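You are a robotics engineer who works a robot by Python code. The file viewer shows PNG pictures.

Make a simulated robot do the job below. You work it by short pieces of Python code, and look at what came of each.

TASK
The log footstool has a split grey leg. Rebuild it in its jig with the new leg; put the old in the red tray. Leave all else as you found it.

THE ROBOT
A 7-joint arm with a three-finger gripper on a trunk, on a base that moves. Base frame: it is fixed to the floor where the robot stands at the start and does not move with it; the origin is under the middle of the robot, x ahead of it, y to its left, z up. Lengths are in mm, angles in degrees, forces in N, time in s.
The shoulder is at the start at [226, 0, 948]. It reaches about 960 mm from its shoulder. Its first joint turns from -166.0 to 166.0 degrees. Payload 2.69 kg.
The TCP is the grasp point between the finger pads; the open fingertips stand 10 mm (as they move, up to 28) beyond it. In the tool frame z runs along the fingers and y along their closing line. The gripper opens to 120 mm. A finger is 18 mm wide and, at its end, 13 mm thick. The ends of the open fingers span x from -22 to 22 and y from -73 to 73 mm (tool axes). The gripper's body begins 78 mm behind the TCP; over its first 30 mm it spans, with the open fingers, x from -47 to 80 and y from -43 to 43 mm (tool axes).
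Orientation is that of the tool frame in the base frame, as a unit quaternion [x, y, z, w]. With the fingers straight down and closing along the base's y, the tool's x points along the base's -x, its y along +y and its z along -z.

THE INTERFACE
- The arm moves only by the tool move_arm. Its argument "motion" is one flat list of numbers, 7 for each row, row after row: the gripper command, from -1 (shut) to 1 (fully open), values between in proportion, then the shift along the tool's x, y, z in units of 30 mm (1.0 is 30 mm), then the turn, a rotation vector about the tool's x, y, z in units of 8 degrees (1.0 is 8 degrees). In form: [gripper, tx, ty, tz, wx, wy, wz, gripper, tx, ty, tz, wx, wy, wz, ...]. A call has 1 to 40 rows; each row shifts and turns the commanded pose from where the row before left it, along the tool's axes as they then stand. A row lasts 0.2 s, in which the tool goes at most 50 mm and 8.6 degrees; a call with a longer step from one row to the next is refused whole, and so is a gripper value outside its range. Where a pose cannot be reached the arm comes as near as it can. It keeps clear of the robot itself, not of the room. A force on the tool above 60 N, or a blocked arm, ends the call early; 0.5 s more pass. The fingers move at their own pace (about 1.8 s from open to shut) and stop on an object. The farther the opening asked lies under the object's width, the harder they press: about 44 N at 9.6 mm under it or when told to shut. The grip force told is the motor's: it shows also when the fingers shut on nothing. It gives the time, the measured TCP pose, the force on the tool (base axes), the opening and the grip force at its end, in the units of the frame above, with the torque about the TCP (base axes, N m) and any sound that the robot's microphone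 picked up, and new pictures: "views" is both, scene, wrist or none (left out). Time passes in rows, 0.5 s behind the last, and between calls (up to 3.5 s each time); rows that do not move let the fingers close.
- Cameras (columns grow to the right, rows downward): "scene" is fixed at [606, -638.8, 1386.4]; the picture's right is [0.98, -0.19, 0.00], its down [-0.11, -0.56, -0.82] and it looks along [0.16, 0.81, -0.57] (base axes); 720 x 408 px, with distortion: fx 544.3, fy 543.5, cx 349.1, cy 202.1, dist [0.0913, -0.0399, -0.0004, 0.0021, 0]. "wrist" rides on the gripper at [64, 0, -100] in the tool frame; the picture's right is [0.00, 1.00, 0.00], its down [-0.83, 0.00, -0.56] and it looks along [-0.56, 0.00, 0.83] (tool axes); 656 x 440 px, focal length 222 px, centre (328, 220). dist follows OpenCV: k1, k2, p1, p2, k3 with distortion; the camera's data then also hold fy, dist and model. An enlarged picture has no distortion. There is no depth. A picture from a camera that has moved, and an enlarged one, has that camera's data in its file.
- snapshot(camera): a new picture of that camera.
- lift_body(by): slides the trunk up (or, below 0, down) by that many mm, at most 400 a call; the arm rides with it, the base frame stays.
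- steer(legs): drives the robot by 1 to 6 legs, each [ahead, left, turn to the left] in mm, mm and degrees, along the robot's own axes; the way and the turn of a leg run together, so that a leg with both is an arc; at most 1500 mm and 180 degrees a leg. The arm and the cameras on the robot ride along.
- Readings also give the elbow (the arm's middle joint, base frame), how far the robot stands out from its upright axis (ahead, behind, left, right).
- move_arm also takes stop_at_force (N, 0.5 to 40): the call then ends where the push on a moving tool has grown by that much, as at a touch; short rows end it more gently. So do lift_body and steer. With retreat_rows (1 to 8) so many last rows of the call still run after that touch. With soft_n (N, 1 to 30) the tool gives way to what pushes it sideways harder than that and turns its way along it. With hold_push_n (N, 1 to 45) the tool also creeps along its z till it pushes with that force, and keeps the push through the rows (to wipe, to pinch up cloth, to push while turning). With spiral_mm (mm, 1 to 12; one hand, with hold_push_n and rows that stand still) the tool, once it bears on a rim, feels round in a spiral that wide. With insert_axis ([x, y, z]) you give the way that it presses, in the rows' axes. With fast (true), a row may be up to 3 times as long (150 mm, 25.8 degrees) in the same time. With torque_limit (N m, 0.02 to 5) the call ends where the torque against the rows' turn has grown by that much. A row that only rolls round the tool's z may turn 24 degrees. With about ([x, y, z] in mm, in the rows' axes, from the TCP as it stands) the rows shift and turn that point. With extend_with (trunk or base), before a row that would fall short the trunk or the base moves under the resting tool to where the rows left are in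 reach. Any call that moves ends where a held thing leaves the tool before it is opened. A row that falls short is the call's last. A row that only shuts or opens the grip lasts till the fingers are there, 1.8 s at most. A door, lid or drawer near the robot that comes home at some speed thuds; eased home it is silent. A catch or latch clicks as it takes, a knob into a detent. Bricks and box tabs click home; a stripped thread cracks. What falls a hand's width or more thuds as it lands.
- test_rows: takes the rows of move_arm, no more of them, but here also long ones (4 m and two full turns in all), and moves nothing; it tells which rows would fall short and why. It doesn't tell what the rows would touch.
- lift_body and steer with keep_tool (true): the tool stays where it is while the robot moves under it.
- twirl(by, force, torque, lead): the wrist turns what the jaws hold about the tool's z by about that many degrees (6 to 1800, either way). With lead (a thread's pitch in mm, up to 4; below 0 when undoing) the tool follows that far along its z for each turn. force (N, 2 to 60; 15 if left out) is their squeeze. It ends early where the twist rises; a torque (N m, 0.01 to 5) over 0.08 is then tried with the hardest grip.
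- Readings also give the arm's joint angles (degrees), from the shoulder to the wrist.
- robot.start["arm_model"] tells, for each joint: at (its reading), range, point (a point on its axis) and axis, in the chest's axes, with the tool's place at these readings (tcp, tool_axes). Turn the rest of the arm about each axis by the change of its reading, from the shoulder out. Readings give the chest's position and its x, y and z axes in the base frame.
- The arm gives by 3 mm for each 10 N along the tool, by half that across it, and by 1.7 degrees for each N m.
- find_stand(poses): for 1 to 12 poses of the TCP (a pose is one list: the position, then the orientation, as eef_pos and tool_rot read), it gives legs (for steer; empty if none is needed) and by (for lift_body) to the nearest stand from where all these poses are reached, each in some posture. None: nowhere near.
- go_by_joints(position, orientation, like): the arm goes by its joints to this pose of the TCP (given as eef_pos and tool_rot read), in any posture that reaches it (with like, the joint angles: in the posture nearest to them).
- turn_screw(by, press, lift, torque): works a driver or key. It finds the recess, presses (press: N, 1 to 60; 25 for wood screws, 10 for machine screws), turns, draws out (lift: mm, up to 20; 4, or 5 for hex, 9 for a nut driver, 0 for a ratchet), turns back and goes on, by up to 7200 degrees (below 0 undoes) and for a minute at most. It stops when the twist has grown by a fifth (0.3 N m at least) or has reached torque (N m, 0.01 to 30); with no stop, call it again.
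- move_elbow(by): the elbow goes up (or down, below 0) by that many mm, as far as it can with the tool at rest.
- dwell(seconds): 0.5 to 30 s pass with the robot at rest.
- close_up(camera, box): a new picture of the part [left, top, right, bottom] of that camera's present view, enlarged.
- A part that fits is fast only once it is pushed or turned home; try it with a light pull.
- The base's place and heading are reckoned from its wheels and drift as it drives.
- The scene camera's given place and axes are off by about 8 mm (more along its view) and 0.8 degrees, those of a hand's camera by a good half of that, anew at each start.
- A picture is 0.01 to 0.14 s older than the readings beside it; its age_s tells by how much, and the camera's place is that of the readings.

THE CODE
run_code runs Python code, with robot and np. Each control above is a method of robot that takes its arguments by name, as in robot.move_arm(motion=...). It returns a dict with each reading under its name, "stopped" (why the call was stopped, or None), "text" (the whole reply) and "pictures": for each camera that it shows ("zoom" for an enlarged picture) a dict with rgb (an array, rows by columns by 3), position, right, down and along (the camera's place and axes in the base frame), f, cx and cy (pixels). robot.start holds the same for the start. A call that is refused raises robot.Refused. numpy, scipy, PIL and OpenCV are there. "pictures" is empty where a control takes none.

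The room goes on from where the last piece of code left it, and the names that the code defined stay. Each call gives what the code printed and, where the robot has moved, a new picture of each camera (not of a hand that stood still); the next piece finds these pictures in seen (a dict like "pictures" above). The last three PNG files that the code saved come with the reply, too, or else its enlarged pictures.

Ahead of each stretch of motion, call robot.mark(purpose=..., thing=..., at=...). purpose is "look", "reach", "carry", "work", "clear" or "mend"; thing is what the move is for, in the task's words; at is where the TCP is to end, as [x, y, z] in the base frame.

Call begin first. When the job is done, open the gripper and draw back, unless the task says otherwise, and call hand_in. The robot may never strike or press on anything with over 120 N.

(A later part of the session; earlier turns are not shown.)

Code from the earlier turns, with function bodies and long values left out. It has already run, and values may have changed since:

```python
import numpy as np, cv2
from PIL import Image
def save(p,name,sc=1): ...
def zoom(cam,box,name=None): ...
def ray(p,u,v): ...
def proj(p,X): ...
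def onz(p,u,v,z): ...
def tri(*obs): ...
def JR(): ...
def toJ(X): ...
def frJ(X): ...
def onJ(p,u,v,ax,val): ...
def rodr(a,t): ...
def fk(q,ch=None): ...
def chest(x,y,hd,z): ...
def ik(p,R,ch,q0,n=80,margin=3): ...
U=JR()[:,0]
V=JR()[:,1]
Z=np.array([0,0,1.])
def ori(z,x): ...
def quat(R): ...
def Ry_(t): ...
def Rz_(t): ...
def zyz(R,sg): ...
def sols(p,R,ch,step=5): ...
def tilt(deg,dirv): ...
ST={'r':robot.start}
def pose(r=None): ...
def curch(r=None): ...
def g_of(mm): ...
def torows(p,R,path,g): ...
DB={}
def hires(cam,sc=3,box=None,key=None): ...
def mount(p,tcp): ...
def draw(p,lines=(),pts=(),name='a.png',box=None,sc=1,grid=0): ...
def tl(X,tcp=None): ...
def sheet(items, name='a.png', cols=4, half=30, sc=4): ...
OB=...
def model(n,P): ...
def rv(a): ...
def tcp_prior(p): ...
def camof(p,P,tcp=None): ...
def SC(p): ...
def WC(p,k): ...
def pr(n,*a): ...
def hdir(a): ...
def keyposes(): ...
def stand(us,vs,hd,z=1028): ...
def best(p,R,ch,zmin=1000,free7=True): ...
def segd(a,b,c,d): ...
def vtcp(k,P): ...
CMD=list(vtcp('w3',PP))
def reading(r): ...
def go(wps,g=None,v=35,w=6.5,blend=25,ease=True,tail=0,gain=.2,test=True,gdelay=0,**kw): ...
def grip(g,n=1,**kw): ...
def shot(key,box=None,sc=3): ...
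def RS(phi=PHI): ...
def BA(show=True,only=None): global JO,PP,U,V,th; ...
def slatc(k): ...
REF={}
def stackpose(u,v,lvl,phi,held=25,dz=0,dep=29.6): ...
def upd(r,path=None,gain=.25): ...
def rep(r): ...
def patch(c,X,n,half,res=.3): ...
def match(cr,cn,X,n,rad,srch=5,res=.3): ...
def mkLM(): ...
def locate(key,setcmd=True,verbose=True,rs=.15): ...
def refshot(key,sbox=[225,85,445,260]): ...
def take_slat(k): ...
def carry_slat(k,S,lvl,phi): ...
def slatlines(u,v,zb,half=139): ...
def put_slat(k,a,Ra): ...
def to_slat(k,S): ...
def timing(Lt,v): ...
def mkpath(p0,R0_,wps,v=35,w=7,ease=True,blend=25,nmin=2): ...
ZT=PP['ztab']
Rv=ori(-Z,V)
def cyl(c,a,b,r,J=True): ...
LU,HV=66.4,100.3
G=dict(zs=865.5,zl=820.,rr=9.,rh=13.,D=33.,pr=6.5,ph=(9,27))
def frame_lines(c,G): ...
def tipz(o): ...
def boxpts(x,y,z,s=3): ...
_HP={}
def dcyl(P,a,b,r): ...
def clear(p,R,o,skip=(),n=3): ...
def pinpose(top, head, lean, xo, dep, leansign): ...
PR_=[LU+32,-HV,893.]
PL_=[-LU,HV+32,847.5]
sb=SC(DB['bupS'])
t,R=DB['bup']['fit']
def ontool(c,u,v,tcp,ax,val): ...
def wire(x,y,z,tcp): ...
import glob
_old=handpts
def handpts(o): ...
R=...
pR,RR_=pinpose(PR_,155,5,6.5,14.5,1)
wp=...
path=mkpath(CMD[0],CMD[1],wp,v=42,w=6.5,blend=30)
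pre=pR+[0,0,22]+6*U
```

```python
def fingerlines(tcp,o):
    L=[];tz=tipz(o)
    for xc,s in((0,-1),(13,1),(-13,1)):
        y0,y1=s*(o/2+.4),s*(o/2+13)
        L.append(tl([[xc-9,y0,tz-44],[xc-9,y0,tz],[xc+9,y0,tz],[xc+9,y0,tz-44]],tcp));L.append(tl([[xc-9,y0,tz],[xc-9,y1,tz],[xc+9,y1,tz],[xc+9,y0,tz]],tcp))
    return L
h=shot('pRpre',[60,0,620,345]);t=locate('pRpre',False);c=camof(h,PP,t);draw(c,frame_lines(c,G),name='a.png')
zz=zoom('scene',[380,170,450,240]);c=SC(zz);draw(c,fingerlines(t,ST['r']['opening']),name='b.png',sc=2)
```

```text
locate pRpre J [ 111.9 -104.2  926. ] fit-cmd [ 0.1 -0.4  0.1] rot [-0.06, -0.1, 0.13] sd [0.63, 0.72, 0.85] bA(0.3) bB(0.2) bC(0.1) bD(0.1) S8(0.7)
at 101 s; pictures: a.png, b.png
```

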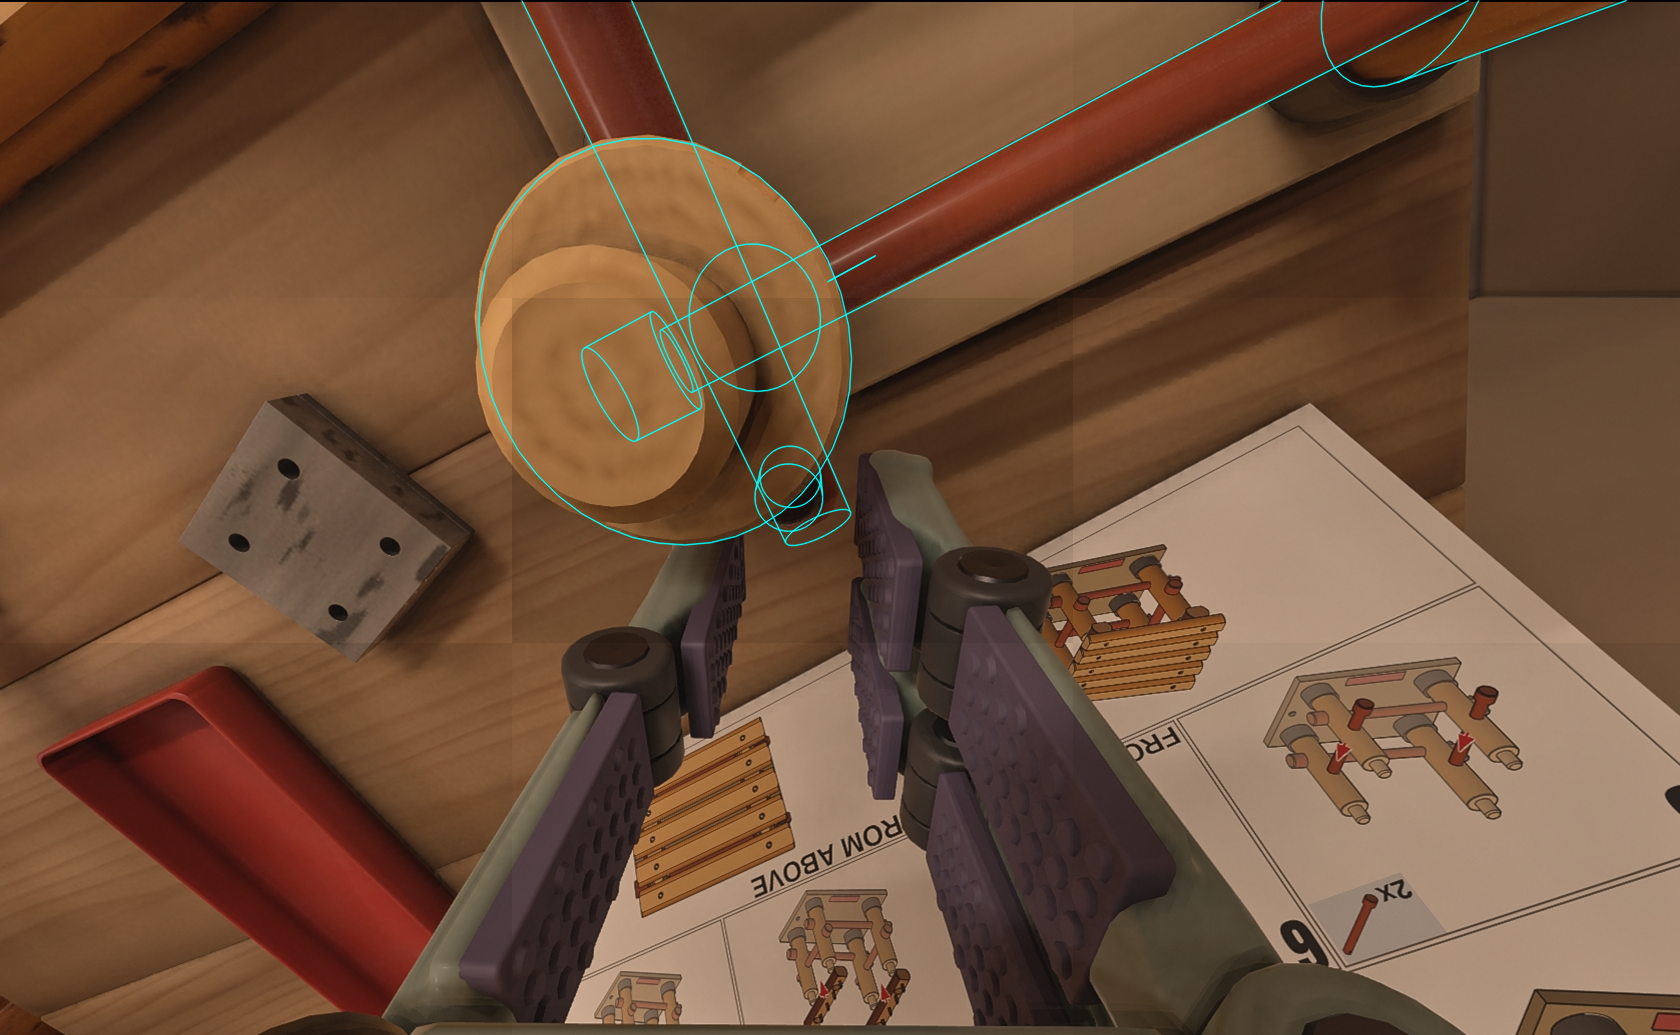

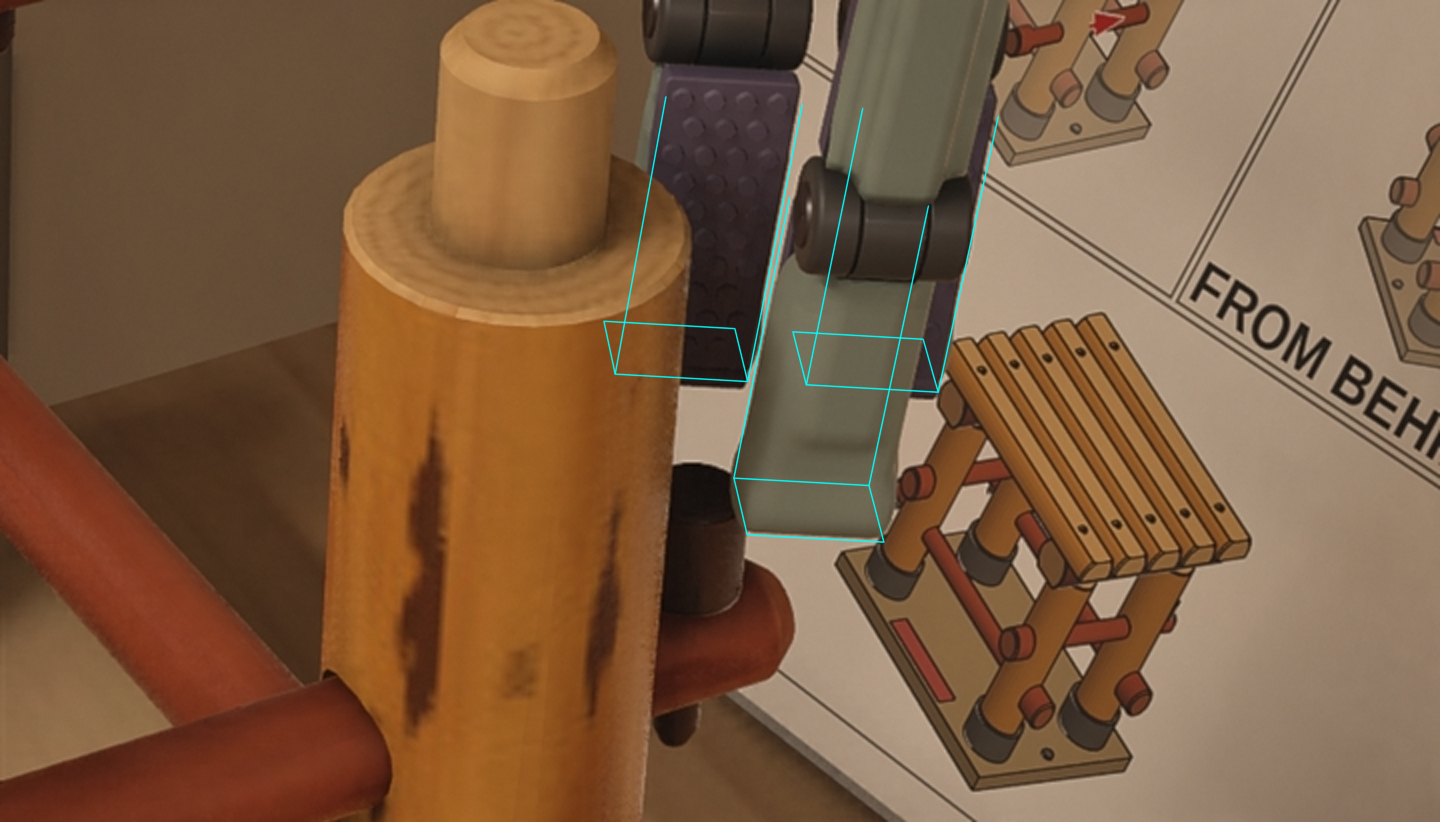

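```python
CMD[0]=t[0].copy();PR_=[LU+31.6,-HV,893.]
pR,RR_=pinpose(PR_,155,5,6.3,14,1)
robot.mark(purpose='reach',thing='pin of the right side rail',at=pR.tolist())
r=go([(pR+[0,0,15]+.5*U,RR_),(pR,RR_)],v=6,blend=3,stop_at_force=4,gain=0)
if not r['stopped']:
    r=grip(g_of(8.5),1)
h=shot('pRgrip',[200,0,620,345]);t=locate('pRgrip',False);draw(h,name='a.png',box=[200,350,600,750],sc=2)
zz=zoom('scene',[390,185,450,245]);DB['pRgripS']=zz;c=SC(zz);draw(c,fingerlines(t,ST['r']['opening']),name='b.png',sc=2)
```

```text
t 103.0  J [ 104.5 -105.8  904.6] FJ [ 0.8 -0.1  0.3] T [-0.01, -0.01, -0.04] open 21.9 gf 0.1 q [11, 99, -87, 52, 99, -101, 51] elbJ [-216. -232. 1086.]
   read-cmd (J axes) [-0.6 -2.2  0.2] rot [-0.09, -0.05, 0.38]
t 103.8  J [ 104.7 -105.6  904.7] FJ [-0.2 -0.8  1. ] T [-0.01, 0.0, 0.0] open 14.3 gf 21.4 q [11, 99, -87, 52, 99, -101, 51] elbJ [-216. -232. 1086.]
    ['mean force: [0.07, -0.12, -0.21]']
locate pRgrip J [ 104.6 -106.9  905.7] fit-cmd [-0.6 -3.2  1.2] rot [-0.0, -0.11, 0.01] sd [1.24, 1.03, 1.32] S8(1.0)
at 104 s; pictures: scene, wrist, a.png, b.png
```

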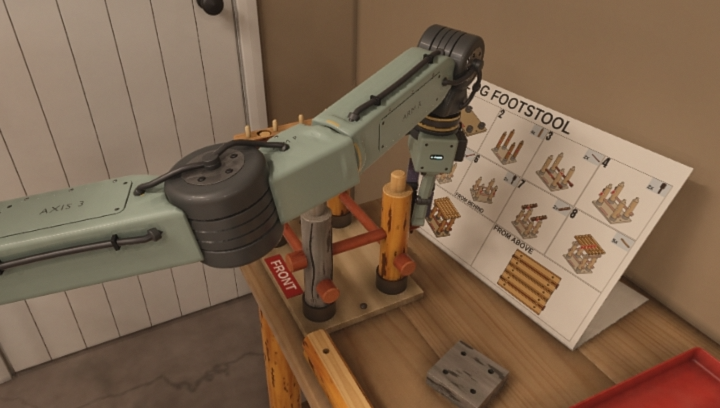

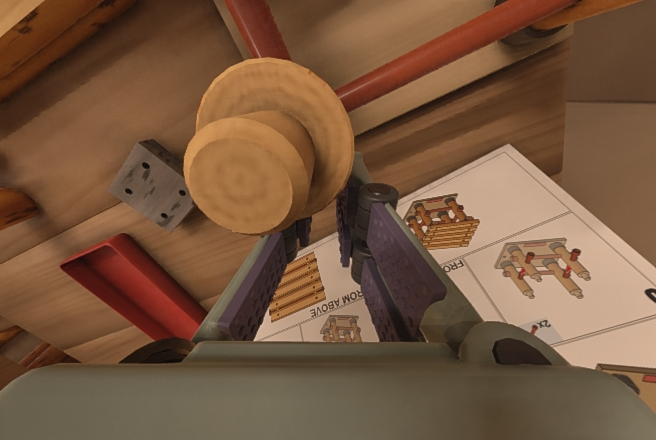

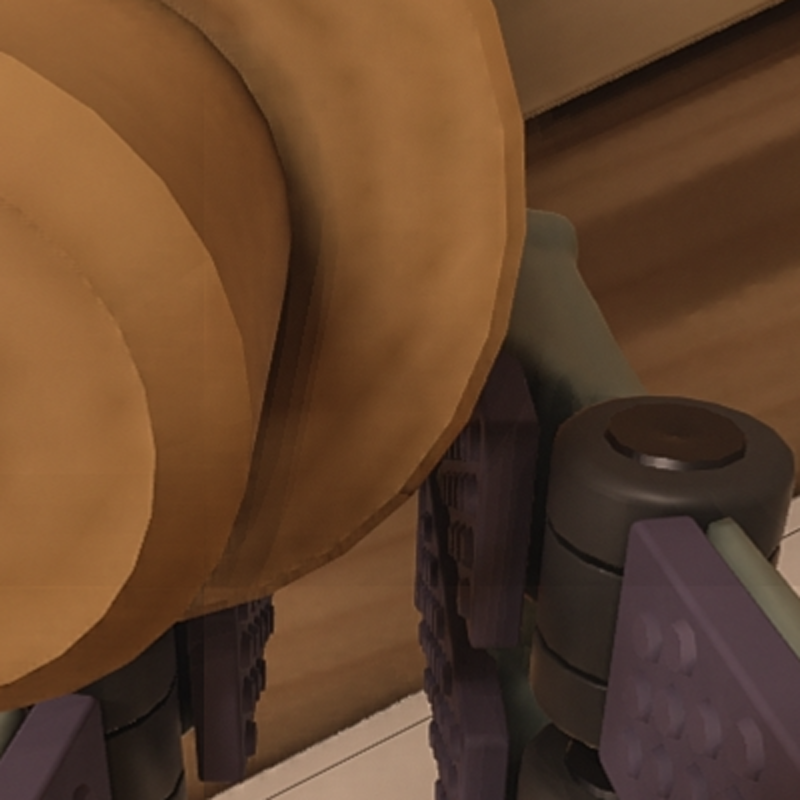

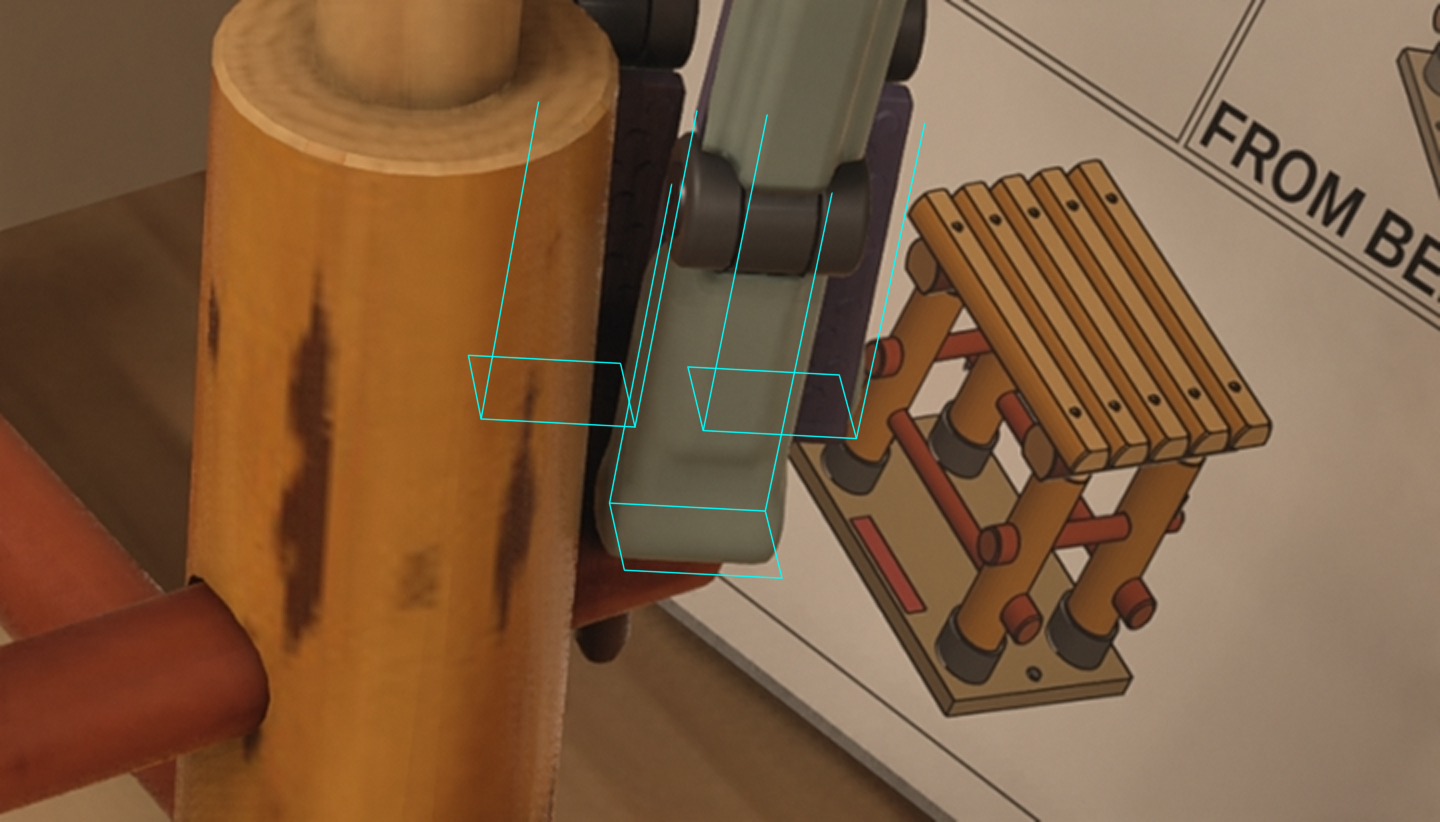

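```python
REF['pR']=(CMD[0].copy(),CMD[1].copy());WF=[60,0,620,345]
robot.mark(purpose='carry',thing='pin of the right side rail',at=(pR+[0,0,33]).tolist())
r=go([(pR+[0,0,33],RR_)],v=7,stop_at_force=10,gain=0)
h=shot('pRup',WF);t=locate('pRup',False);draw(h,name='a.png',box=[600,330,1000,730],sc=2)
zz=zoom('scene',[390,185,450,245]);DB['pRupS']=zz;c=SC(zz);draw(c,name='b.png',sc=2)
```

```text
t 105.8  J [ 104.2 -105.1  937.7] FJ [ 0.6 -0.3 -0.5] T [0.02, -0.01, 0.01] open 14.3 gf 21.1 q [10, 102, -87, 49, 100, -103, 50] elbJ [-215. -222. 1105.]
   read-cmd (J axes) [-1.  -1.5  0.3] rot [0.04, -0.06, 0.05]
locate pRup J [ 105.9 -102.9  936.6] fit-cmd [ 0.7  0.7 -0.8] rot [-0.08, -0.03, -0.07] sd [0.68, 0.93, 1.16] bA(0.1) bB(0.2) bC(0.1) bD(0.1)
at 106 s; pictures: scene, wrist, a.png, b.png
```

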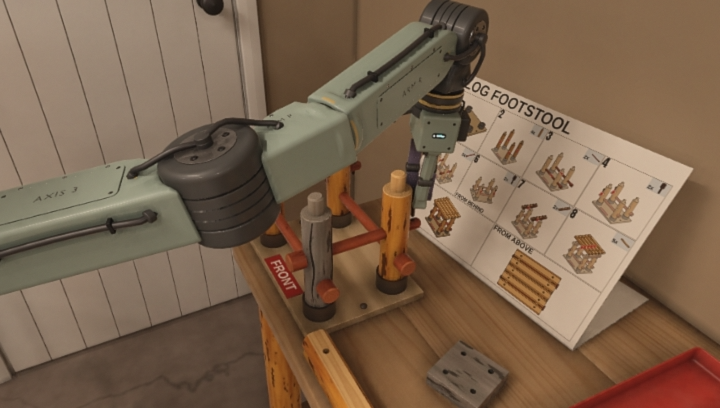

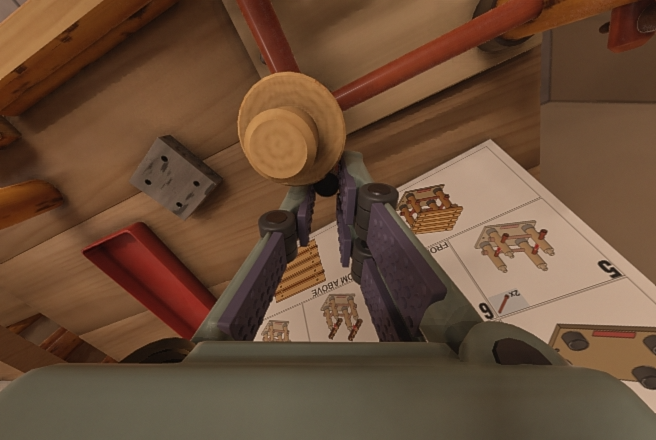

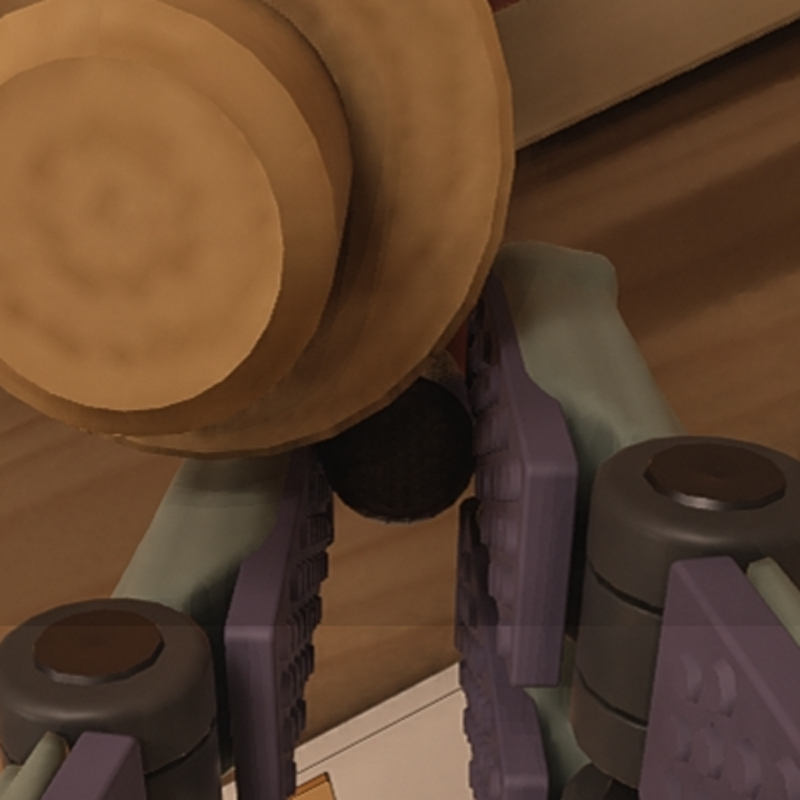

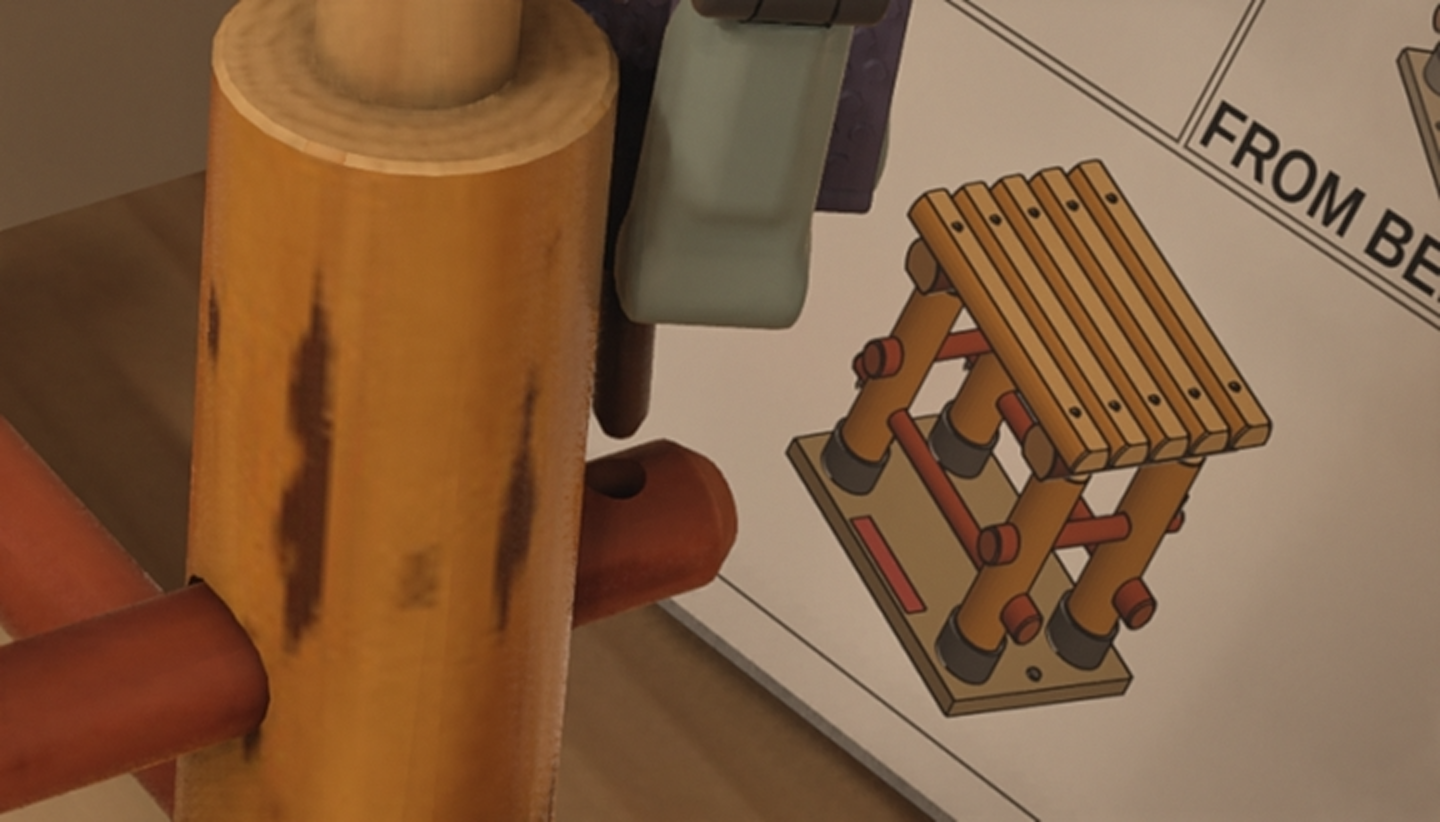

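```python
zbk=ZT+PP['bh']
bR,_=pinpose([PP['bCu'],PP['bCv'],zbk+18],155,5,6.3,14,1)
robot.mark(purpose='carry',thing='pin of the right side rail',at=bR.tolist())
r=go([(CMD[0]+8*U+[0,0,6],RR_),(frJ([118,-190,925]),RR_),(bR+[0,0,75],RR_),(bR+[0,0,31],RR_)],v=36,blend=14,gain=0)
```

```text
t 108.6  J [  42.8 -296.3  820.3] FJ [ 0.3 -0.3 -0.1] T [0.01, -0.01, 0.01] open 14.3 gf 21.3 q [35, 94, -91, 66, 97, -95, 40] elbJ [-298. -362. 1050.]
   read-cmd (J axes) [-2.  -0.  -2.4] rot [-0.2, -0.27, -0.08]
at 109 s; pictures: scene, wrist
```

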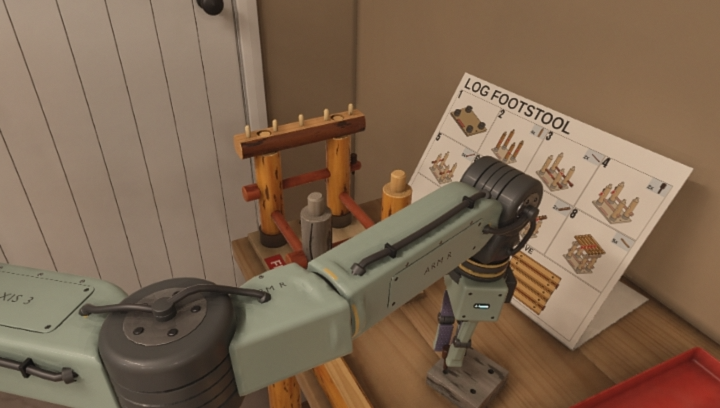

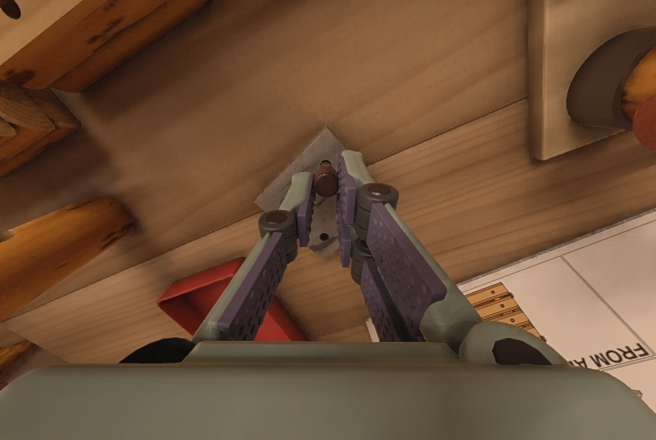

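```python
h=shot('pRblk',WF);t=locate('pRblk',False)
zw_=zoom('wrist',[280,120,390,230]);cw=camof(dict(zw_,cam='wrist'),PP,t);draw(cw,name='a.png',sc=2)
zz=zoom('scene',[425,335,485,395]);cs=SC(zz);draw(cs,name='b.png',sc=2)
```

```text
locate pRblk J [  43.6 -294.7  821.3] fit-cmd [-1.2  1.6 -1.4] rot [-0.08, -0.1, -0.08] sd [0.88, 0.35, 1.31] bB(0.1)
at 109 s; pictures: a.png, b.png
```

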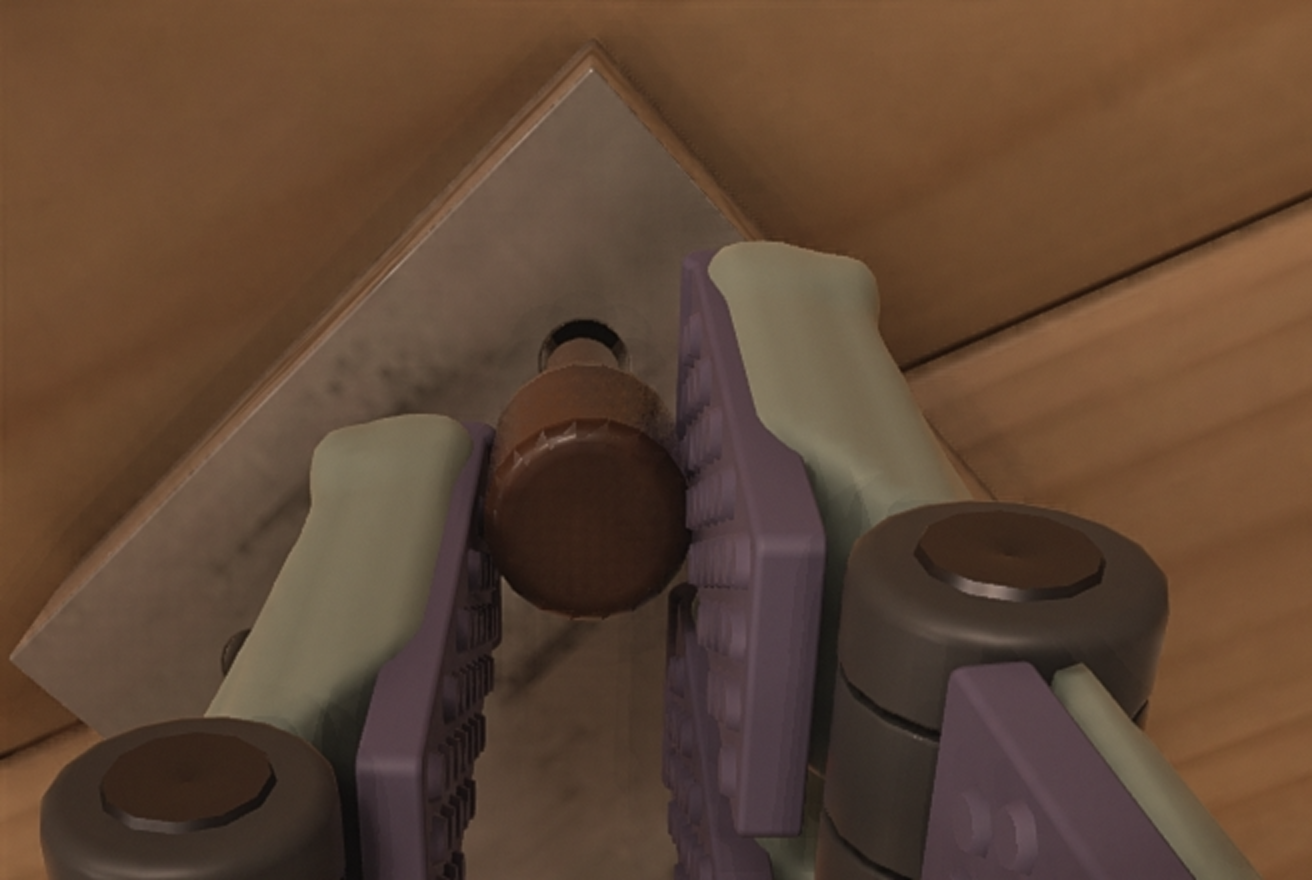

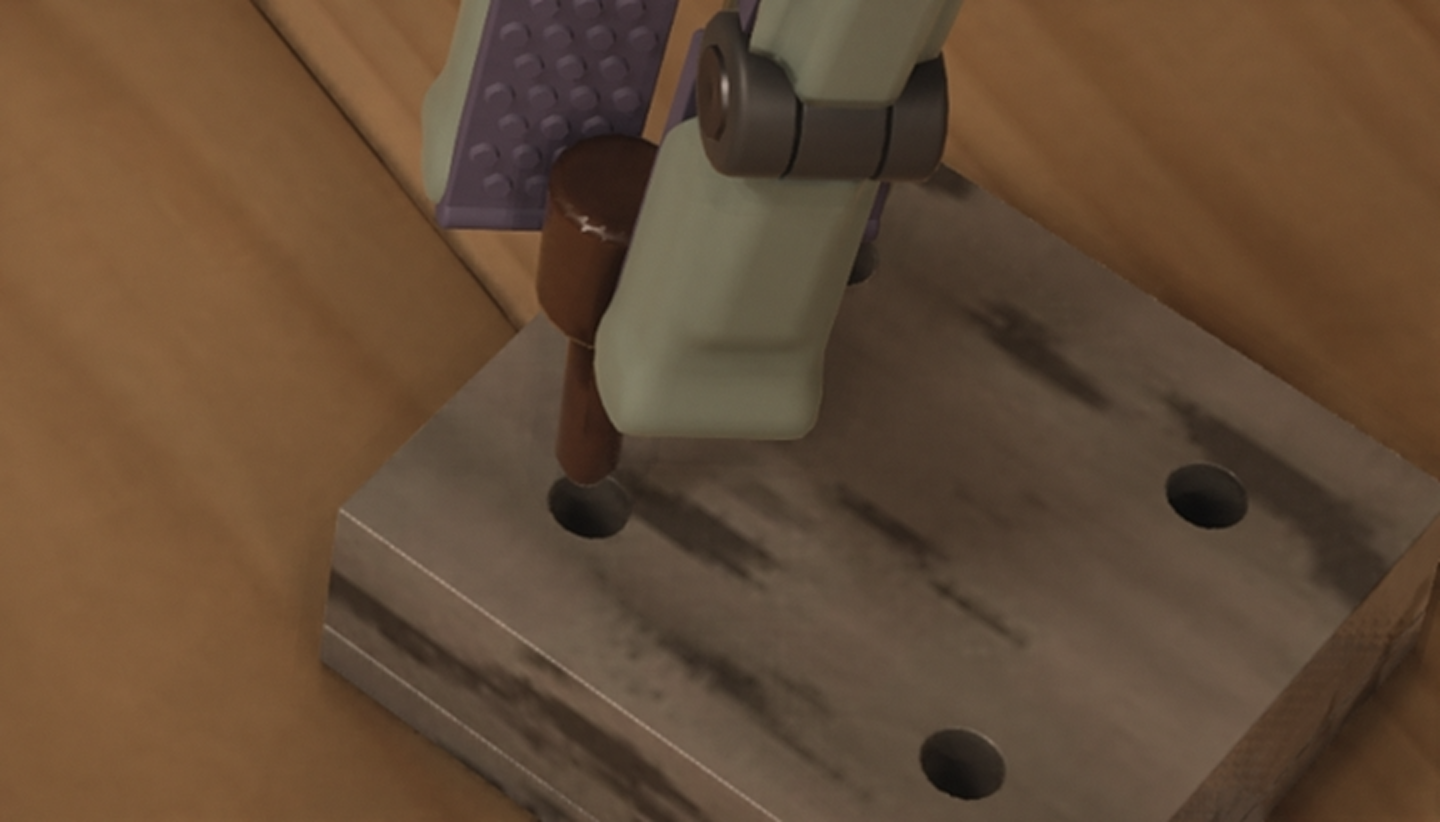

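```python
tg=CMD[0]+.6*hdir(-25)-[0,0,32]
r=go([(CMD[0]+.6*hdir(-25)-[0,0,3],RR_),(tg,RR_)],v=4,blend=0,ease=False,stop_at_force=4,gain=0)
print(toJ(CMD[0]),toJ(bR))
zz=zoom('scene',[425,335,485,395],'b.png')
```

```text
t 110.9 STOP:stopped in row 9: the force on the tool changed by as much a J [  45.3 -298.5  800.2] FJ [ 0.1 -0.2  0.5] T [0.01, 0.0, 0.02] open 14.3 gf 20.9 q [35, 92, -91, 65, 95, -93, 39] elbJ [-294. -361. 1034.]
   read-cmd (J axes) [-0.  -1.9  0. ] rot [-0.2, -0.27, -0.08]
[  45.3 -296.5  800.2] [  44.8 -296.3  791.7]
at 111 s; pictures: scene, wrist, b.png
```

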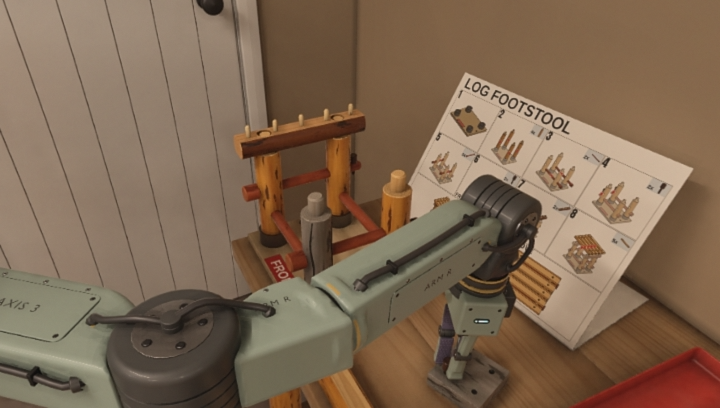

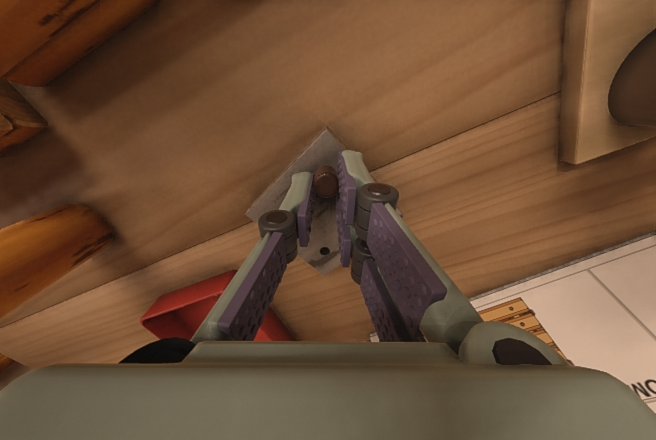

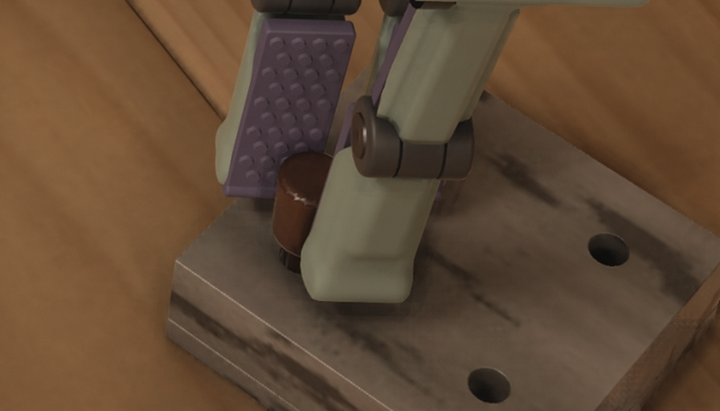

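```python
REF['pRput']=(CMD[0].copy(),CMD[1].copy())
robot.mark(purpose='clear',thing='pin of the right side rail',at=(CMD[0]+[0,0,60]).tolist())
grip(g_of(22),1);shot('pRput',WF);DB['pRputS']=zoom('scene',[425,335,485,395])
PL_=[-LU,HV+31.6,847.5];pL,RL_=pinpose(PL_,114,23,-6.3,12,-1);print(clear(pL,RL_,21),clear(pL,RL_,14))
pre=pL+[0,0,20]+10*V
wp=[(CMD[0]+[0,0,70],RR_),(frJ([-20,-240,1010]),ori(tilt(3,hdir(150)),hdir(145))),(frJ([-120,0,1045]),ori(tilt(10,-hdir(125)),hdir(125))),(frJ([-125,200,1010]),RL_),(pre+[0,0,40]+25*V,RL_),(pre,RL_)]
path=mkpath(CMD[0],CMD[1],wp,v=42,w=6.5,blend=30);cl=[clear(a,b,22,n=1)[0] for a,b in path];print(cl)
if min(c[0] for c in cl[:-4])>15:
    robot.mark(purpose='reach',thing='pin of the front rail',at=pre.tolist())
    r=go(wp,g=g_of(21),v=42,blend=30,gain=0)
```

```text
t 111.4  J [  45.3 -298.5  800.2] FJ [ 0.   0.1 -0.5] T [-0.02, -0.01, 0.0] open 21.8 gf 0.2 q [35, 92, -91, 65, 95, -93, 39] elbJ [-295. -364. 1034.]
    ['mean force: [0.31, 0.16, 0.18]']
[(1.4, 'finger', 'longF'), (1.8, 'finger', 'legFL'), (5.0, 'body', 'bearL')] [(0.2, 'finger', 'longF'), (1.2, 'finger', 'legFL'), (5.0, 'body', 'bearL')]
[(45.4, 'finger', 'table'), (74.8, 'finger', 'table'), (114.3, 'finger', 'table'), (122.0, 'body', 'tenFR'), (118.1, 'body', 'tenFR'), (105.3, 'finger', 'legFR'), (85.8, 'finger', 'legFR'), (50.7, 'finger', 'tenFR'), (24.7, 'finger', 'tenFR'), (29.1, 'finger', 'tenFR'), (38.8, 'finger', 'tenFR'), (63.4, 'finger', 'tenFR'), (64.4, 'finger', 'bearL'), (30.9, 'finger', 'peg0'), (9.5, 'finger', 'peg0'), (12.0, 'finger', 'peg0'), (40.6, 'finger', 'bearL'), (52.2, 'finger', 'bearL'), (43.6, 'finger', 'bearL'), (36.0, 'finger', 'legFL'), (25.0, 'finger', 'legFL'), (16.1, 'finger', 'legFL'), (12.1, 'finger', 'legFL'), (10.9, 'finger', 'legFL')]
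at 112 s; pictures: scene, wrist, 493_zoom.png, 494_zoom.png, 495_zoom.png
```

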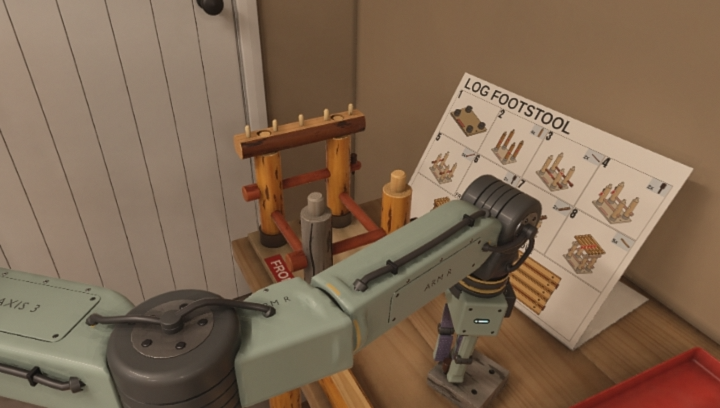

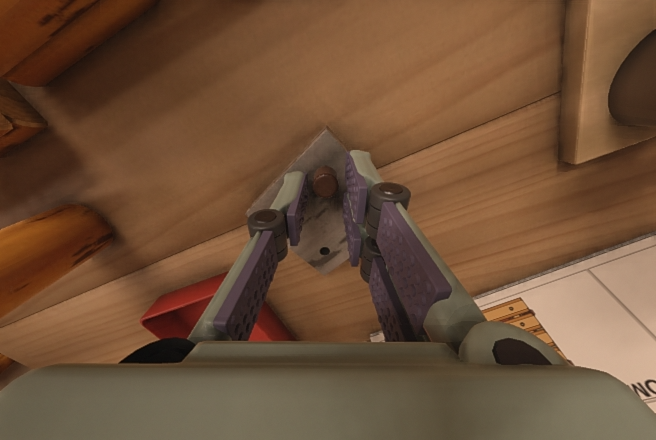

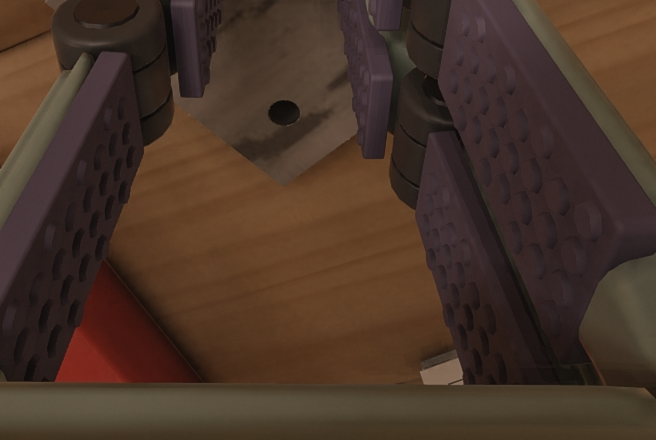

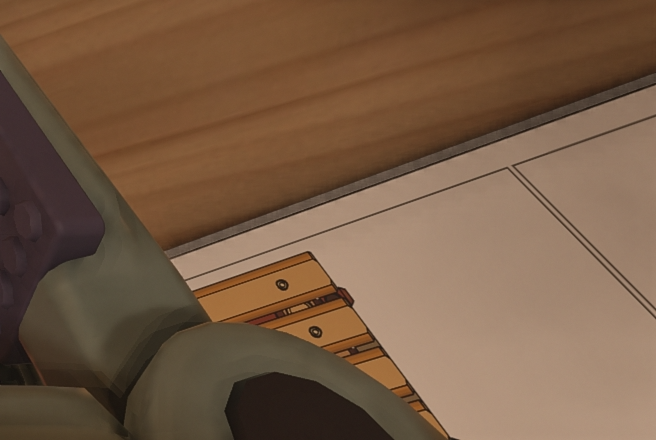

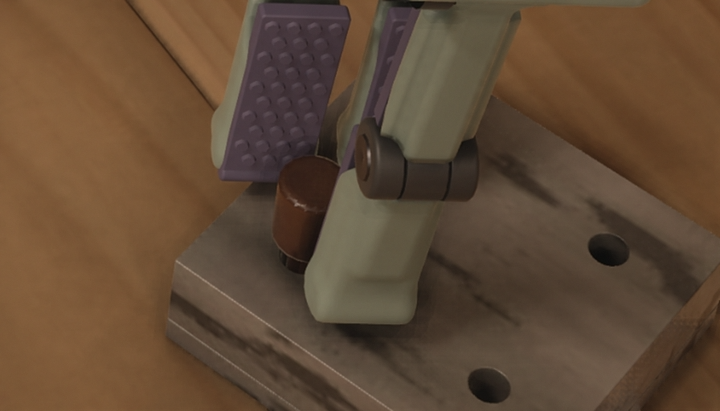

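```python
pL,RL_=pinpose(PL_,114,23,-6.3,10.8,-1);print(clear(pL,RL_,21),clear(pL,RL_,14))
pre=pL+[0,0,20]+10*V
wp=[(CMD[0]+[0,0,70],RR_),(frJ([-40,-250,1000]),ori(tilt(3,hdir(150)),hdir(145))),(frJ([-160,-50,1040]),ori(tilt(8,-hdir(125)),hdir(128))),(frJ([-170,150,1010]),ori(tilt(20,-hdir(114)),hdir(116))),(pre+[0,0,45]+35*V-15*U,RL_),(pre,RL_)]
path=mkpath(CMD[0],CMD[1],wp,v=42,w=6.5,blend=35);cl=[clear(a,b,22,n=1)[0] for a,b in path];print([c[0] for c in cl])
if min(c[0] for c in cl[:-5])>20:
    robot.mark(purpose='reach',thing='pin of the front rail',at=pre.tolist())
    r=go(wp,g=g_of(21),v=42,blend=35,gain=0)
Image.new('RGB',(8,8)).save('a.png')
```

```text
[(2.0, 'finger', 'legFL'), (2.2, 'finger', 'longF'), (4.9, 'body', 'bearL')] [(1.3, 'finger', 'longF'), (1.4, 'finger', 'legFL'), (4.9, 'body', 'bearL')]
[45.4, 74.7, 113.3, 122.1, 118.7, 105.6, 84.9, 56.4, 34.1, 31.8, 42.1, 68.4, 88.6, 57.7, 38.6, 26.9, 24.7, 20.8, 35.7, 36.1, 27.3, 17.8, 12.8, 11.1]
t 116.7  J [-72.3 151.4 878.6] FJ [-0.2 -0.3  0. ] T [0.02, -0.01, -0.01] open 21.3 gf 0.0 q [-9, 110, -99, 90, 97, -100, 146] elbJ [-203. -110. 1140.]
   read-cmd (J axes) [-0.3 -3.2 -0. ] rot [-0.01, -0.02, 0.08]
at 117 s; pictures: scene, wrist, a.png
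```

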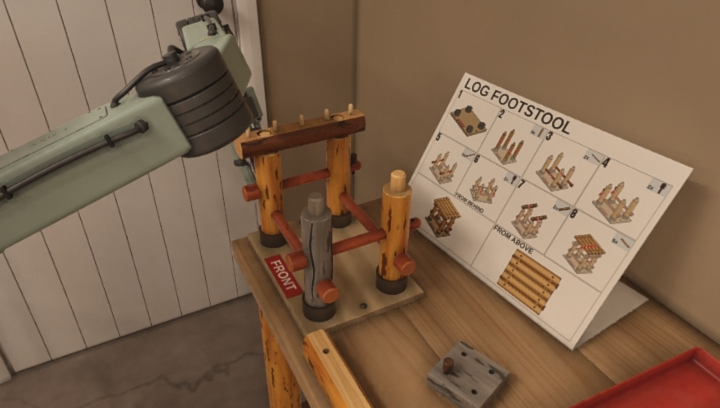

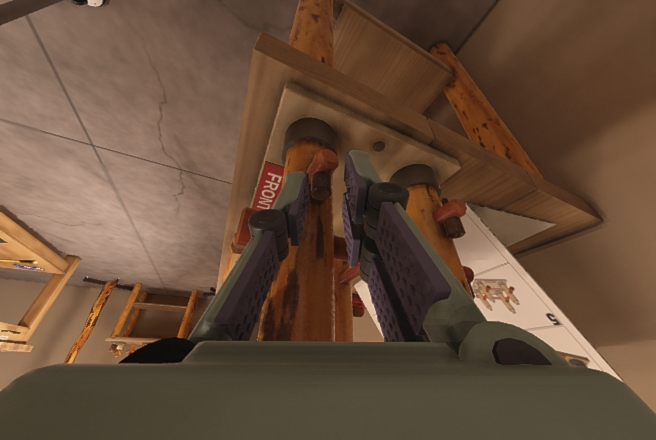

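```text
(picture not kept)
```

```python
G['D']=31.6
h=shot('pLpre',WF);t=locate('pLpre',False) or h['prior'];c=camof(h,PP,t);draw(c,frame_lines(c,G),name='a.png')
```

```text
locate pLpre J [-72.2 154.8 877.1] fit-cmd [-0.2  0.2 -1.6] rot [-0.04, 0.08, -0.03] sd [0.65, 1.22, 1.24] F0(0.2) F1(0.2) F2(0.3)
at 117 s; pictures: a.png
```

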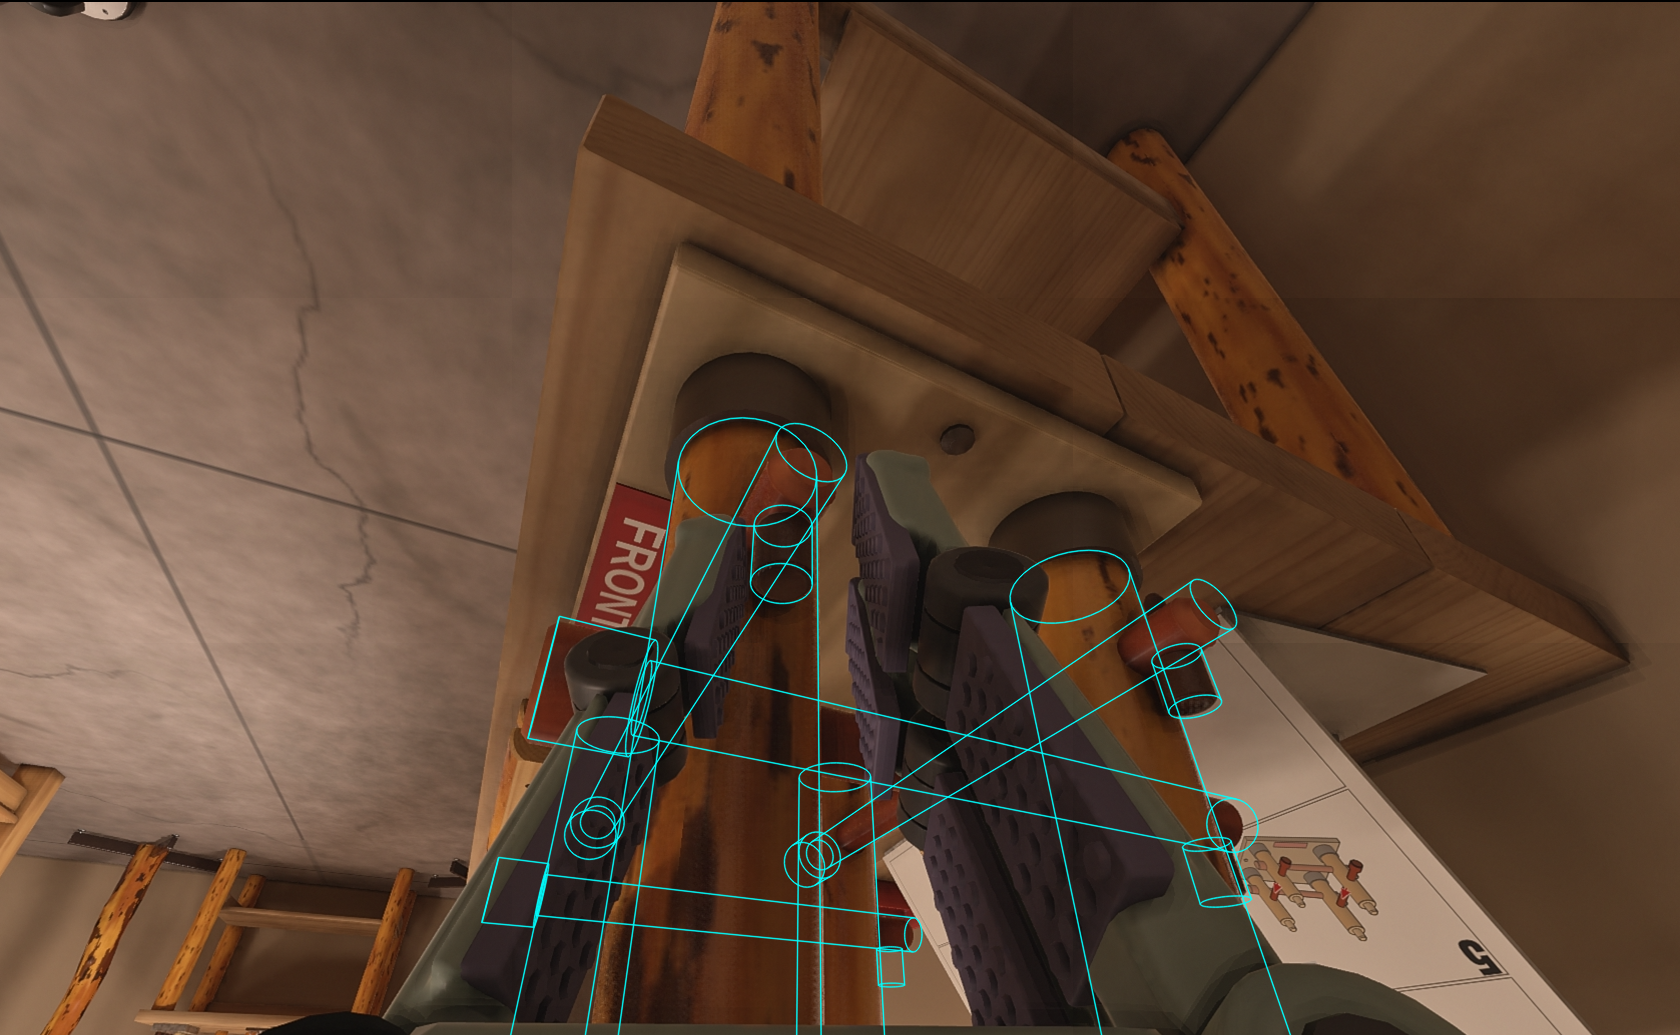

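```python
OB['pLpre']=dict(jFL=(678,254),jRL=(1199,503),tFL=(581,146),scL=(957,439),f1=(616,485),f2=(670,500))
BA(False);mkLM();ZT=PP['ztab'];t=vtcp('pLpre',PP);DB['pLpre']['fit']=t;print(toJ(t[0]),toJ(CMD[0]),[round(PP[k],2) for k in('m0','m1','m2','m3','m4','m5','jx','jy','jt','ztab','zt')])
zw_=zoom('wrist',[270,130,380,220]);c=camof(dict(zw_,cam='wrist'),PP,t)
L=cyl(c,[-LU,HV+31.6,829.5],[-LU,HV+31.6,847.5],7)+cyl(c,[-LU,HV+22,820.5],[-LU,HV+42,820.5],9)+cyl(c,[-LU,HV,779],[-LU,HV,900],22)
zw_['rgb']=np.clip(zw_['rgb']*1.6,0,255);c['rgb']=zw_['rgb'];draw(c,L,name='a.png',sc=2)
sheet([(DB['pLpre'],*v,n) for n,v in OB['pLpre'].items()],name='b.png',cols=6,half=25)
```

```text
[-72.1 154.  878.8] [-72.  154.8 878.6] [np.float64(59.4), np.float64(0.39), np.float64(-99.09), np.float64(0.21), np.float64(0.39), np.float64(-0.62), np.float64(727.01), np.float64(83.79), np.float64(16.02), np.float64(739.49), np.float64(994.31)]
at 117 s; pictures: a.png, b.png
```

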